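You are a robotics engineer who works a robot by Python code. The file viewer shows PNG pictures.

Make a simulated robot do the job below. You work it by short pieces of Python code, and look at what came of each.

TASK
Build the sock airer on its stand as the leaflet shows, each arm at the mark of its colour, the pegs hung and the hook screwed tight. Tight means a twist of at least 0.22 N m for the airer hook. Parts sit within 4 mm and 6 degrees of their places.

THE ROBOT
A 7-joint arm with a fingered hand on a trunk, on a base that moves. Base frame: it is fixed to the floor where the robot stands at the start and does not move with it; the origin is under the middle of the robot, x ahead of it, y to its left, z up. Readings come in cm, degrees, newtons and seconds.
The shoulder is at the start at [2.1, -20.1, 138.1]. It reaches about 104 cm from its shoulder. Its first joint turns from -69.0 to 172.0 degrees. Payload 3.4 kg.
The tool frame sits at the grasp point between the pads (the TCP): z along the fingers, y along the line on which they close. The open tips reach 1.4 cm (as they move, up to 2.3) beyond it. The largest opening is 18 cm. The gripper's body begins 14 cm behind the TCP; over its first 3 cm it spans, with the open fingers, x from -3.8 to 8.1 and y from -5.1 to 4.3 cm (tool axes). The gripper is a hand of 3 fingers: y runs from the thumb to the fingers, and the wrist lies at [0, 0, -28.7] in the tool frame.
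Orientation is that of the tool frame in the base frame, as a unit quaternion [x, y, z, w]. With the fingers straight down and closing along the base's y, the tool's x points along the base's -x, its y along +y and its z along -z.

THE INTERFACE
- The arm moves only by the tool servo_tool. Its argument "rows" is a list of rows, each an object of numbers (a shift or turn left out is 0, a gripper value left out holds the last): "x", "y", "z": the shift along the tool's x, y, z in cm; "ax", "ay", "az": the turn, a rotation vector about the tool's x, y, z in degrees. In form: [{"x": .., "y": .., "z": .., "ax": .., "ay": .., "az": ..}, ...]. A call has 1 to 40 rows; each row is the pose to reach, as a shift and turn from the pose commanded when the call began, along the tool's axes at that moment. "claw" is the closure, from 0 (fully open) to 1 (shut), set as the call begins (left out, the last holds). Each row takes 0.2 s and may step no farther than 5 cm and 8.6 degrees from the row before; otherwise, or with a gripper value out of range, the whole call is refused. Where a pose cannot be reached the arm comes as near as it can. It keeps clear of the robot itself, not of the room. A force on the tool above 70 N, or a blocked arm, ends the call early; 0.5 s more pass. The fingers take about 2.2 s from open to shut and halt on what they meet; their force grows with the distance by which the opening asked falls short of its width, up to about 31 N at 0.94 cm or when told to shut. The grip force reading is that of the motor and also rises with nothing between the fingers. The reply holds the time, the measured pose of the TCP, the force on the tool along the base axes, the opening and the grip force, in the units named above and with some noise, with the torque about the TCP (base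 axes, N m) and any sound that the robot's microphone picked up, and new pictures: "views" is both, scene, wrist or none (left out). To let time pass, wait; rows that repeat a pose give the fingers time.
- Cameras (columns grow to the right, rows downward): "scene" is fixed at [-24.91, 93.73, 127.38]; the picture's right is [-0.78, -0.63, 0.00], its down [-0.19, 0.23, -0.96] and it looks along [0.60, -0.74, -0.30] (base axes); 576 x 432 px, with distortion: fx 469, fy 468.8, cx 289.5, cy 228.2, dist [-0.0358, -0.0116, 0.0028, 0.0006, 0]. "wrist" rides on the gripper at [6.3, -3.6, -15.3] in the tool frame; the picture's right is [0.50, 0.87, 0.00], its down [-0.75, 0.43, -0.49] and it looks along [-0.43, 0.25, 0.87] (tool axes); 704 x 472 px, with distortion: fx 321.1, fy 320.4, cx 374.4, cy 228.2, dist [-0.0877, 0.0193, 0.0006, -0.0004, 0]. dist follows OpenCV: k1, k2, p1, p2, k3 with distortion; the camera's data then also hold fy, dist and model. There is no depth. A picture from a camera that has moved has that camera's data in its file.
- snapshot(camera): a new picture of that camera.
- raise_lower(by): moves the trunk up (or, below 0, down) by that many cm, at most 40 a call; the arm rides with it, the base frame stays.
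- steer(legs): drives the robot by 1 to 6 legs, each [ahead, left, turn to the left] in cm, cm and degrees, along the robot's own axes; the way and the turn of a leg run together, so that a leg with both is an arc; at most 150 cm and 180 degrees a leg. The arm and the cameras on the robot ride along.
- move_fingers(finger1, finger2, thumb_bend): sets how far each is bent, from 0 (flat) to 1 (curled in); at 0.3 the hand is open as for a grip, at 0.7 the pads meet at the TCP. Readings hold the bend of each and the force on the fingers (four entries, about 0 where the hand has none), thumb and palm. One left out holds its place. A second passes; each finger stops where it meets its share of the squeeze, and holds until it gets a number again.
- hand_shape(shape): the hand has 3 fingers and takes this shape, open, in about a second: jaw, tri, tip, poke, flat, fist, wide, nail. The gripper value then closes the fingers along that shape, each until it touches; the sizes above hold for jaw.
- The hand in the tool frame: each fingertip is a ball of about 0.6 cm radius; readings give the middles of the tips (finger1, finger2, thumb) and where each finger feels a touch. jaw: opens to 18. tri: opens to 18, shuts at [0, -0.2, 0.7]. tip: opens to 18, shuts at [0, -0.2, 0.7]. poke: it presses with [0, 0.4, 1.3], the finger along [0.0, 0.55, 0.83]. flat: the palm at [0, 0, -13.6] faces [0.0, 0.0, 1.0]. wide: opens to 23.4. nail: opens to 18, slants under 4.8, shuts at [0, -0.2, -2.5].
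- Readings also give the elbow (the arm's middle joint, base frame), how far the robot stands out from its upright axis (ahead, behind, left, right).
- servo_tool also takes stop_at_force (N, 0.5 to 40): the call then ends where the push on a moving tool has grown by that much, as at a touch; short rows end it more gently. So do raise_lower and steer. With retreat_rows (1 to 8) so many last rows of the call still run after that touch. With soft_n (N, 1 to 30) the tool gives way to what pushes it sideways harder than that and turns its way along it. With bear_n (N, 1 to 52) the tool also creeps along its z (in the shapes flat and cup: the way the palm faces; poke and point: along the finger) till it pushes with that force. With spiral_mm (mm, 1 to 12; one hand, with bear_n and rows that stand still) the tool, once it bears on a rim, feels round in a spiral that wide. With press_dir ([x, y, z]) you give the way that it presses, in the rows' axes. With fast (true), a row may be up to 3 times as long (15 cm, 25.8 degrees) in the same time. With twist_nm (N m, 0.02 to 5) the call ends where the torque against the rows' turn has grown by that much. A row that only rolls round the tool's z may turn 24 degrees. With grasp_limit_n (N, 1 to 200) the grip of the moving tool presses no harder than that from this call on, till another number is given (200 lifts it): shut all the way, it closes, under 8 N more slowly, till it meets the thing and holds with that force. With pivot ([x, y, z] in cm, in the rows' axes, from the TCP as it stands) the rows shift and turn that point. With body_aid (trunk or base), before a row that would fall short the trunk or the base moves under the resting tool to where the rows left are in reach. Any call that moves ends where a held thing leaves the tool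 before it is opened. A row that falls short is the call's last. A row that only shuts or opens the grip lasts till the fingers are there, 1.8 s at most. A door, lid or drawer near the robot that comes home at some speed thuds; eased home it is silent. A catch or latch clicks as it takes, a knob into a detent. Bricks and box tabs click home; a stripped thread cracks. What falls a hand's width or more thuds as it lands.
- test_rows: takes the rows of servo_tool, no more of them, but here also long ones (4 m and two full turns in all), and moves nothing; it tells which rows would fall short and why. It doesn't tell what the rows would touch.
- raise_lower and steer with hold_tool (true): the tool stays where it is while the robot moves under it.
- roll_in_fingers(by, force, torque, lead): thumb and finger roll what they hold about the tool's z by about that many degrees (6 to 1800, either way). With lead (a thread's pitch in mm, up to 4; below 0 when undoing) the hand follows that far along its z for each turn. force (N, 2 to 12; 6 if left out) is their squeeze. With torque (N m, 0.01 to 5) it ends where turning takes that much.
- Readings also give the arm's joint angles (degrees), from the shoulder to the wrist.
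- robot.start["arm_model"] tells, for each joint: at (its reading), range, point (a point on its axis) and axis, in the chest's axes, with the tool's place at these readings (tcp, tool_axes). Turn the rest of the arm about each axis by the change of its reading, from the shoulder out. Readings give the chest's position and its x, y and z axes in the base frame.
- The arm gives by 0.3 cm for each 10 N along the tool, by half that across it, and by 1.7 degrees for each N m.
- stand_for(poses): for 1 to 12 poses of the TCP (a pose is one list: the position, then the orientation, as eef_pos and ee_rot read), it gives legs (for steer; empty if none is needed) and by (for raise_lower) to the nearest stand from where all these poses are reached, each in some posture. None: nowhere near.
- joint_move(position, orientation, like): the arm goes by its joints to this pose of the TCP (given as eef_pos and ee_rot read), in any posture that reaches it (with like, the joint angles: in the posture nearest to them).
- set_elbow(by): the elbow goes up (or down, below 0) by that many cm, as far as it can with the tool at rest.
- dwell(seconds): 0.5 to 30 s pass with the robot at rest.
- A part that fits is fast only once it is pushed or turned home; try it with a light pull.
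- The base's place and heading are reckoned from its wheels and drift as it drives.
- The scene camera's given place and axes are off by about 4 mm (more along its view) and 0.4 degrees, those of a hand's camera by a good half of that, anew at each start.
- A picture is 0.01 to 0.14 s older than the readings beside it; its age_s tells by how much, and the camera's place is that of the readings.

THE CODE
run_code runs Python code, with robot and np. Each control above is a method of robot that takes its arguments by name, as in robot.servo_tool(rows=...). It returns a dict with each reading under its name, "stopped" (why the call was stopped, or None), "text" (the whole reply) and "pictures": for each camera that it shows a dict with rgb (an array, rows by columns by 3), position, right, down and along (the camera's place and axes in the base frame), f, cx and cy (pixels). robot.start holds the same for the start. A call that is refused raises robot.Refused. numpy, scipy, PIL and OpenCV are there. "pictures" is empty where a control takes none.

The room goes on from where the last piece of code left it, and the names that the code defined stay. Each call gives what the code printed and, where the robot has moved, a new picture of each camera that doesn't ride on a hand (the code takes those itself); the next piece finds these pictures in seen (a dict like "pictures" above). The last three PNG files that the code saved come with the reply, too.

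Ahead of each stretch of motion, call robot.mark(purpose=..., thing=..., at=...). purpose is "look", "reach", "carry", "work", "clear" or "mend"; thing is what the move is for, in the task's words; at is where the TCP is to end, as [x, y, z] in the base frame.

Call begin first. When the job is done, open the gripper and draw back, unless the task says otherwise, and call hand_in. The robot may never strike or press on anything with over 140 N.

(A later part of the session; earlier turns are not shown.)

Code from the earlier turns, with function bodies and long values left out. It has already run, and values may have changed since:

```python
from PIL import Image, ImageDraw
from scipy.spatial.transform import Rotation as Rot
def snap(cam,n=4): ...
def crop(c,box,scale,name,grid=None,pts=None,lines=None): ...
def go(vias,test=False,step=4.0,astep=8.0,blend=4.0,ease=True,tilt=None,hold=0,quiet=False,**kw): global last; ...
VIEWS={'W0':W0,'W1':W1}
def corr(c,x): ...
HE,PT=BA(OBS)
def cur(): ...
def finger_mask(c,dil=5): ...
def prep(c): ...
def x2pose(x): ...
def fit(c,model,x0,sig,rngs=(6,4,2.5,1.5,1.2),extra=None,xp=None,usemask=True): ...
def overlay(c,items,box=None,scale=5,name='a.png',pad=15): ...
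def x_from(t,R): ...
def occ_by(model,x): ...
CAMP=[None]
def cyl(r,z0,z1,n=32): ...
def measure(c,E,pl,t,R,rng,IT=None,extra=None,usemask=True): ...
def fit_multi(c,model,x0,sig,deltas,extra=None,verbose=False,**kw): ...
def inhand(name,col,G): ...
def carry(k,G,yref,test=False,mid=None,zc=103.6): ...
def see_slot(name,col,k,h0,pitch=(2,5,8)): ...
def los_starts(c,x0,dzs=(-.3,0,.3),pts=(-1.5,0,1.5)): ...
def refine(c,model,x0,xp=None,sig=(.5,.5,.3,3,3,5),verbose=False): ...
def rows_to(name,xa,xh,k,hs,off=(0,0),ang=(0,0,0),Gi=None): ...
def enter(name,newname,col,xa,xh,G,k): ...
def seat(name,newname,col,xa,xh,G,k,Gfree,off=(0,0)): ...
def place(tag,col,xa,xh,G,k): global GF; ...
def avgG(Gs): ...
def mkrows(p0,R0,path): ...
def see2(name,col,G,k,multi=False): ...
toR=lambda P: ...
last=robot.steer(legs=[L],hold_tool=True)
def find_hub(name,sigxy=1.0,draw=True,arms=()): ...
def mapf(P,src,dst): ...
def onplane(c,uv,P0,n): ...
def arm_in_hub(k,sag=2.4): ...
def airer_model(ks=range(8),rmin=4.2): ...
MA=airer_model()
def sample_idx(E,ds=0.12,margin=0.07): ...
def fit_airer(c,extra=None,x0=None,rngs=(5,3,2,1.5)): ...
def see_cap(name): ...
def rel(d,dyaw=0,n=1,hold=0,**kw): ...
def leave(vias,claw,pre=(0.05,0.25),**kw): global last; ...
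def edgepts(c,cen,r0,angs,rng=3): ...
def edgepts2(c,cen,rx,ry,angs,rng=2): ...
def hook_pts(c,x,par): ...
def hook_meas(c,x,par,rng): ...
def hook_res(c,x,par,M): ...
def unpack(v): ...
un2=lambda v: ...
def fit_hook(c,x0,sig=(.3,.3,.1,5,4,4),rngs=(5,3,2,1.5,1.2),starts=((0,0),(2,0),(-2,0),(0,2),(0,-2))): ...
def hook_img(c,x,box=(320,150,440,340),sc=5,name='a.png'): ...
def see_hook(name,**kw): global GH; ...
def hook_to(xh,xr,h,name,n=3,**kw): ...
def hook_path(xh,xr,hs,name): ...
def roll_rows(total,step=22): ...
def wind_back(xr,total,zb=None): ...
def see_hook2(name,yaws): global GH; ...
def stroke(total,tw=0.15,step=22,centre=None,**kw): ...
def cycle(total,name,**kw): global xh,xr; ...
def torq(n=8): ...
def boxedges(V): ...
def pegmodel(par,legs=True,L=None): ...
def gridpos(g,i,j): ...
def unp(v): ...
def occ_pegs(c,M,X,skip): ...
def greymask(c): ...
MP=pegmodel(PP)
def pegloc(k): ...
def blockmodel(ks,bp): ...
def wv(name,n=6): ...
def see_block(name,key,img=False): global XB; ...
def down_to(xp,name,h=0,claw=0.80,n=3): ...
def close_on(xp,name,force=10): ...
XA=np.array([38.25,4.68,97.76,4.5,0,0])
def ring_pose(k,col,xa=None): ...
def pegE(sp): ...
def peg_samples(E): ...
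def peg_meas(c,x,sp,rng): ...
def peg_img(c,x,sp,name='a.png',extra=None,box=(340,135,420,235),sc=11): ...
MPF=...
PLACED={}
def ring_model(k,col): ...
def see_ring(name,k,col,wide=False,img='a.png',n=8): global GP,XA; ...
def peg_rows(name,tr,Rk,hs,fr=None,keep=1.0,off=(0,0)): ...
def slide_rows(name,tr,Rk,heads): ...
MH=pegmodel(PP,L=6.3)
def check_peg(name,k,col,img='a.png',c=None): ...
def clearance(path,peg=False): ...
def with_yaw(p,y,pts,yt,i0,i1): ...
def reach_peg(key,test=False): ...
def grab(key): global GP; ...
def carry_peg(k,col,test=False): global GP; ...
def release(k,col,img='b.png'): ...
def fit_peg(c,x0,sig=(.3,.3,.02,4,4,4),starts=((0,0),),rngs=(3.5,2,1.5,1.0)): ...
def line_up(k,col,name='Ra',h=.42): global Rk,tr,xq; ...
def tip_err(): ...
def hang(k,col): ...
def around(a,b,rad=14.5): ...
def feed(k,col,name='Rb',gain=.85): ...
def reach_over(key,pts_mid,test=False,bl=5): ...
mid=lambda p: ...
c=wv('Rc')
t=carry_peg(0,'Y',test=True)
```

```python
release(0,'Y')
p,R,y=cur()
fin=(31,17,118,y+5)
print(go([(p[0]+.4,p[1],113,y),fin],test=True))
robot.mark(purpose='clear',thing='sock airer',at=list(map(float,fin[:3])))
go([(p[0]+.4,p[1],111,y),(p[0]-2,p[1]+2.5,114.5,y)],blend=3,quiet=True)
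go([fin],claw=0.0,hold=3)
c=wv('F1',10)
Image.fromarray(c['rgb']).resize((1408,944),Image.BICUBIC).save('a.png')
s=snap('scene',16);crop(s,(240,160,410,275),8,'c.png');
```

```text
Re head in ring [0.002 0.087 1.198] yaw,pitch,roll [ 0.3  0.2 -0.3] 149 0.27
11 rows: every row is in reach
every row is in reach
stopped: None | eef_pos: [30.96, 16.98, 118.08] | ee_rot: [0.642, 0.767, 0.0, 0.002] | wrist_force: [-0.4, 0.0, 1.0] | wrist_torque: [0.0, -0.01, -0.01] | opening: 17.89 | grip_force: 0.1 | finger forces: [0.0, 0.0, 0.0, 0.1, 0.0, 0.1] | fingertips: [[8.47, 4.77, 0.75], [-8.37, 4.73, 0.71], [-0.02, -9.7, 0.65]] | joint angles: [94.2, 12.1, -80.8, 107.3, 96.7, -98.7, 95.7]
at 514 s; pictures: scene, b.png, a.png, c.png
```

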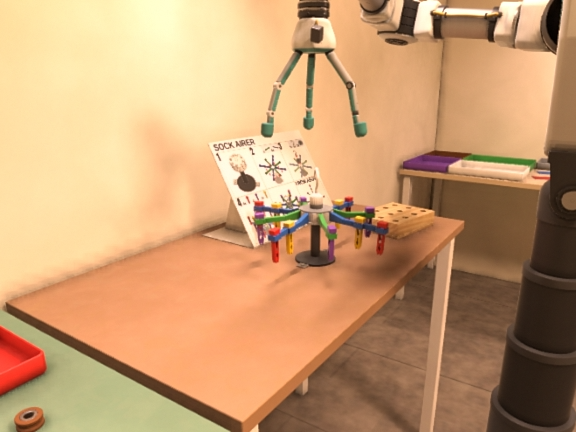

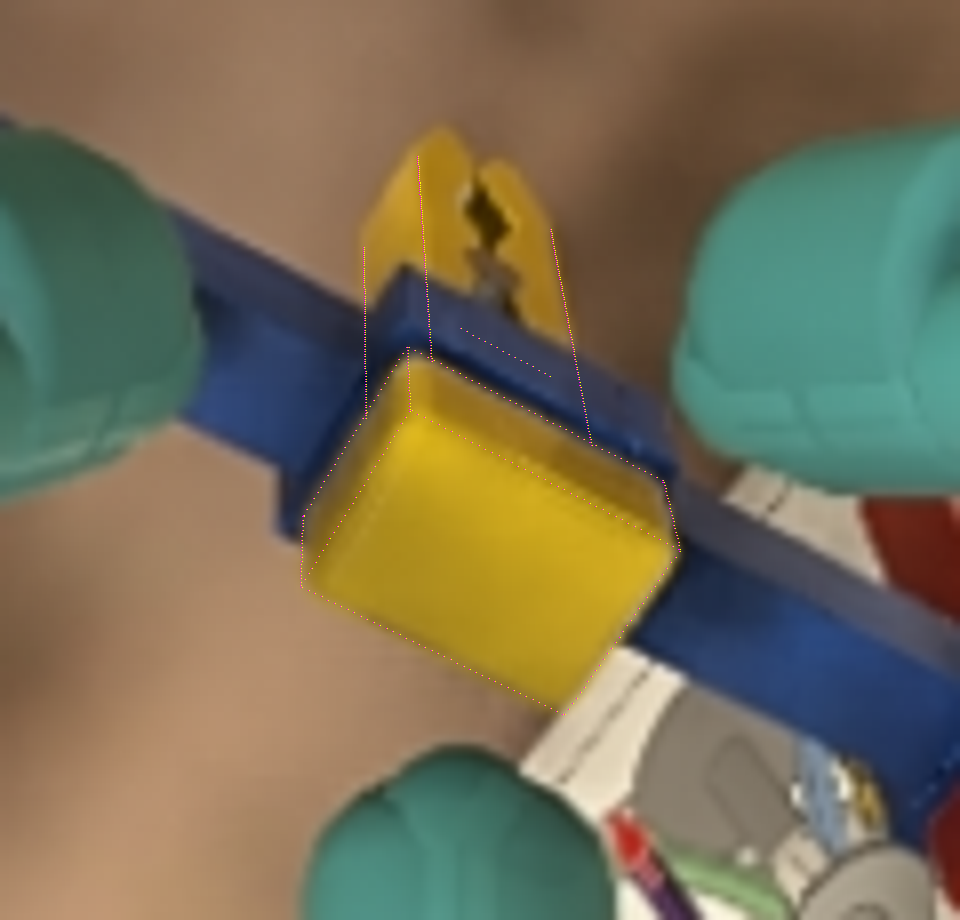

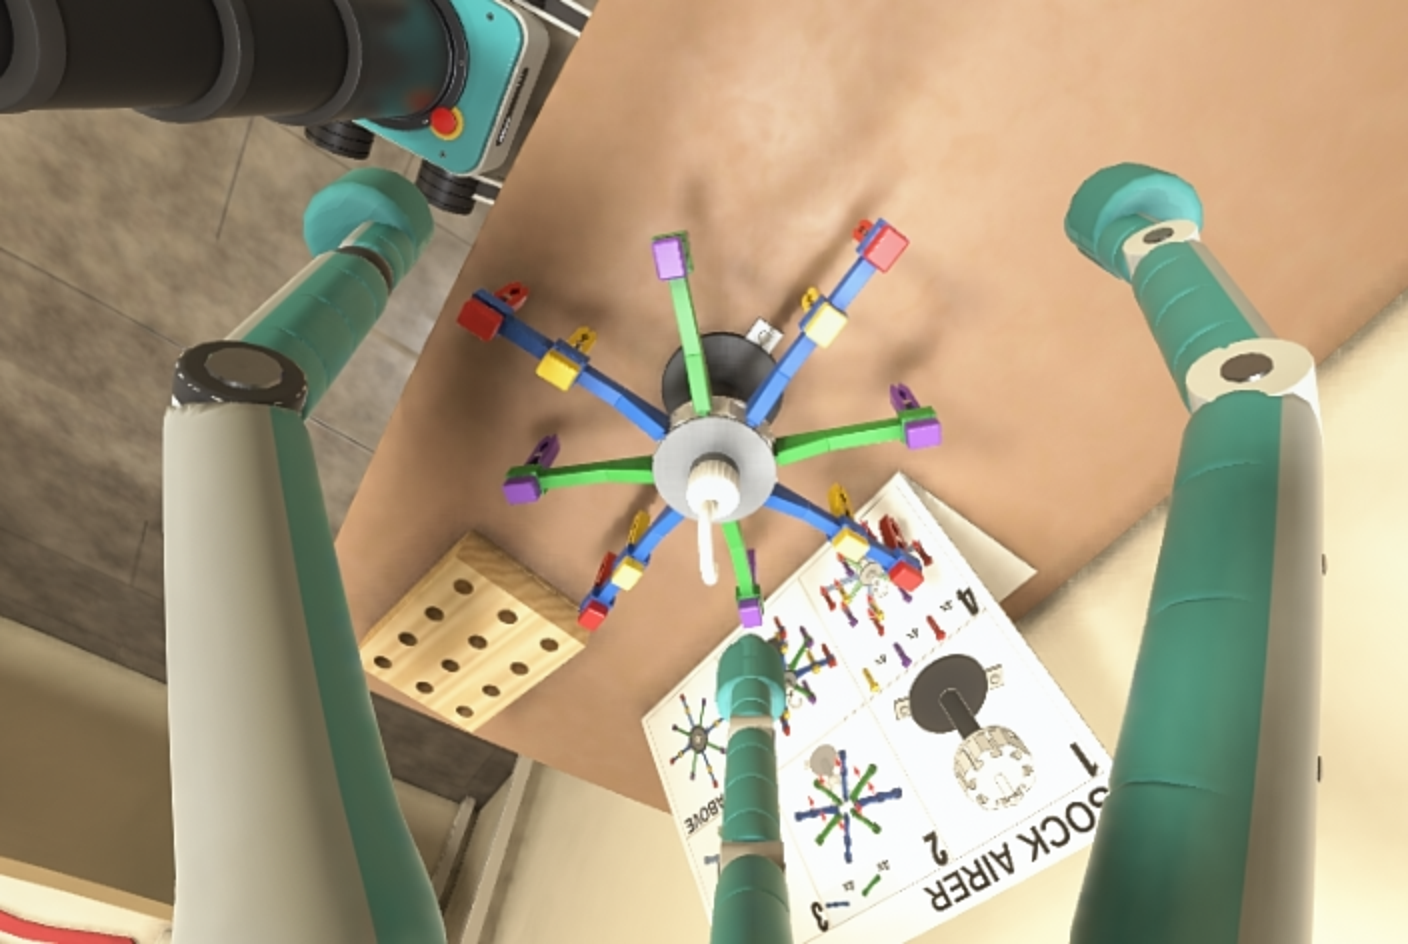

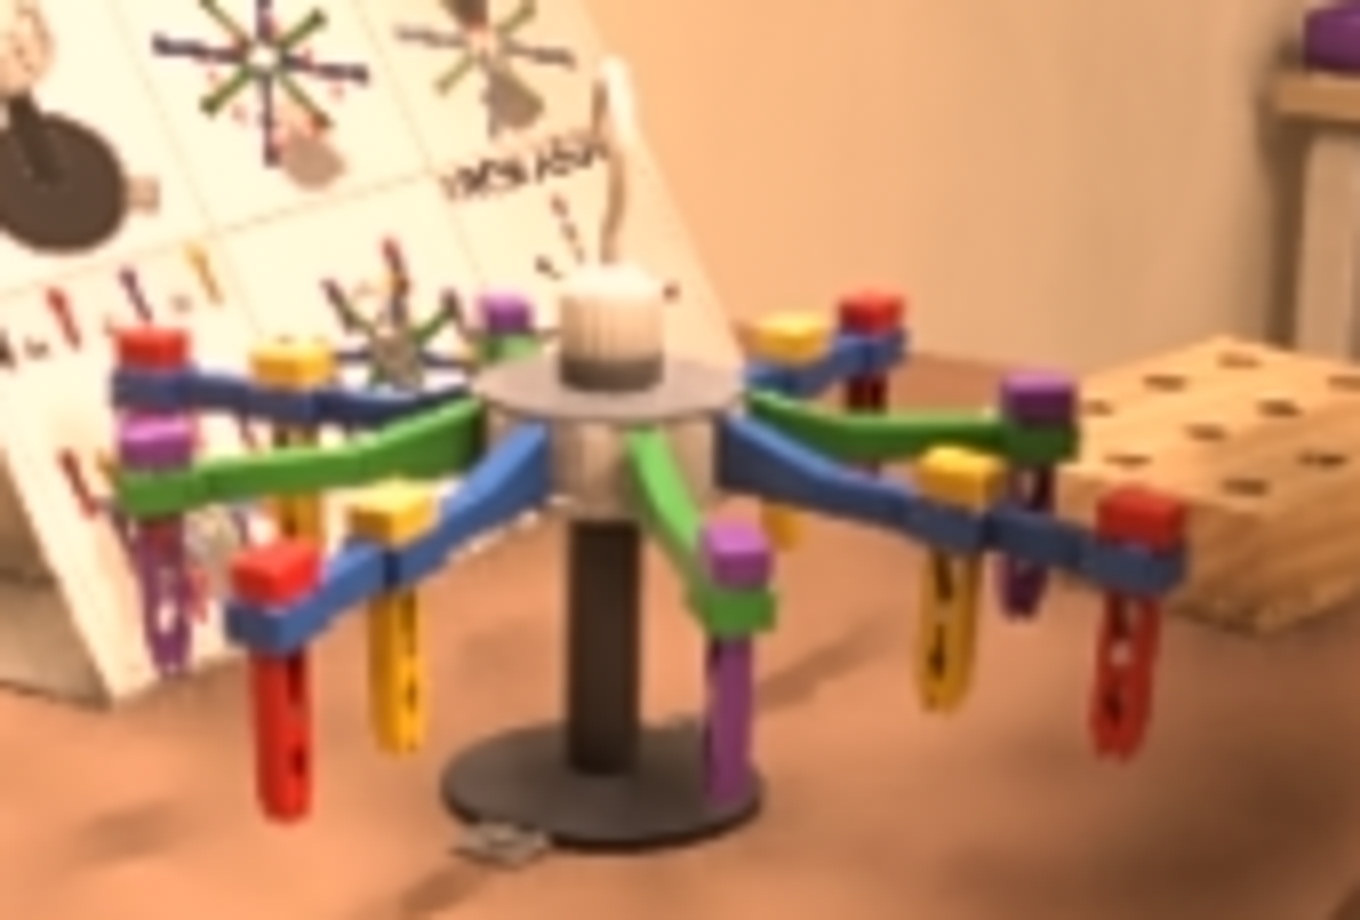

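```python
c=prep(corr(VIEWS['F1'],HE));c['_mask']=finger_mask(c);CAMP[0]=c['position']
oc=[occ_by(([],[cyl(3.96,0,.3),cyl(2.0,1,10)]),XA)]+[occ_by(MPF,x) for x in PLACED.values()]
ex=lambda P:np.any([o(P) for o in oc],0)
xa,ia=fit(c,MA,XA,[.5,.5,.2,.5,.2,.2],rngs=(5,3,2,1.3),extra=ex);print(xa,ia['n'],ia['med'])
items=[(MA,xa)];oa=occ_by(MA,xa)
for (k,col) in sorted(PLACED):
    tr,Rk=ring_pose(k,col,xa);x0=x_from(tr+Rk@[0,0,1.06],Rk)
    xq,iq=fit(c,MH,x0,[.1,.1,.3,4,3,3],extra=oa,rngs=(2,1.3,1));tq,Rq=x2pose(xq);items.append((MP,x0))
    print(k,col,(Rk.T@(tq-tr)-[0,0,1.06]).round(2),Rot.from_matrix(Rk.T@Rq).as_euler('ZYX',degrees=True).round(1),iq['n'])
s_,xh,sd=fit_hook(c,np.r_[xa[:2],xa[2]+1.5,132.6,0,0],sig=(.05,.05,.2,10,.3,.3),starts=((0,0),),rngs=(2,1.5,1));print('hook',xh[:3]-xa[:3],xh[3:])
overlay(c,items,box=(220,100,480,325),scale=5.4,name='a.png');
```

```text
[38.247  4.561 97.824  4.451 -0.111  0.032] 1970 0.17
0 R [0.01 0.01 0.02] [0.4 0.  0.4] 84
0 Y [0.04 0.06 0.03] [ 0.  -1.  -1.9] 81
1 P [ 0.03 -0.01  0.07] [ 0.3 -0.1 -0.5] 77
2 R [ 0.1  -0.03 -0.06] [0.2 1.1 0.6] 72
2 Y [ 0.06  0.03 -0.04] [ 0.1  1.2 -0.1] 70
3 P [-0.07  0.09  0.05] [-1.  -0.7 -0.6] 73
4 R [-0.04  0.03  0.1 ] [-0.4  0.4 -0.2] 99
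4 Y [ 0.04 -0.    0.2 ] [ 0.7 -0.1  1.6] 86
5 P [ 0.01 -0.02 -0.05] [-0.4 -1.2  0.6] 75
6 R [ 0.01 -0.02  0.04] [ 0.1 -0.3 -0.3] 75
6 Y [-0.   -0.02  0.05] [-0.1 -2.2  1.8] 73
7 P [0.02 0.04 0.03] [ 1.6 -0.3  0.3] 70
hook [-0.009  0.037  1.482] [133.623   0.026  -0.023]
at 514 s; pictures: a.png
```

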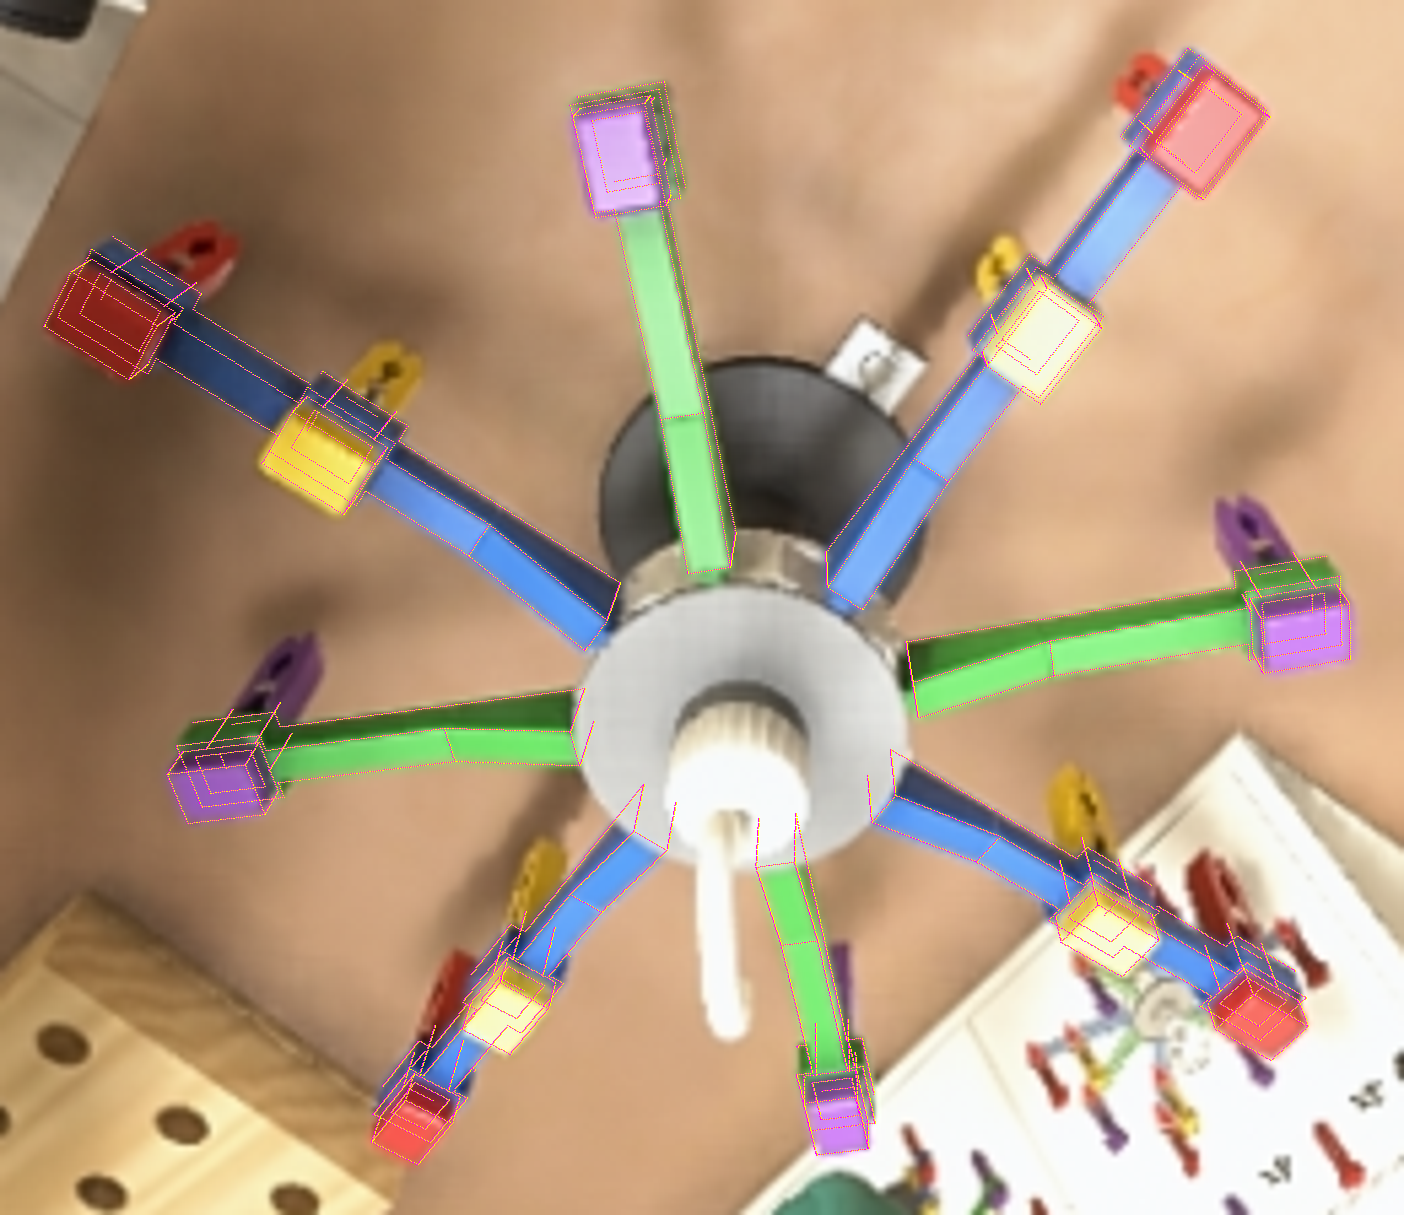

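Request:
hand_in()

```text
Handed in.
```

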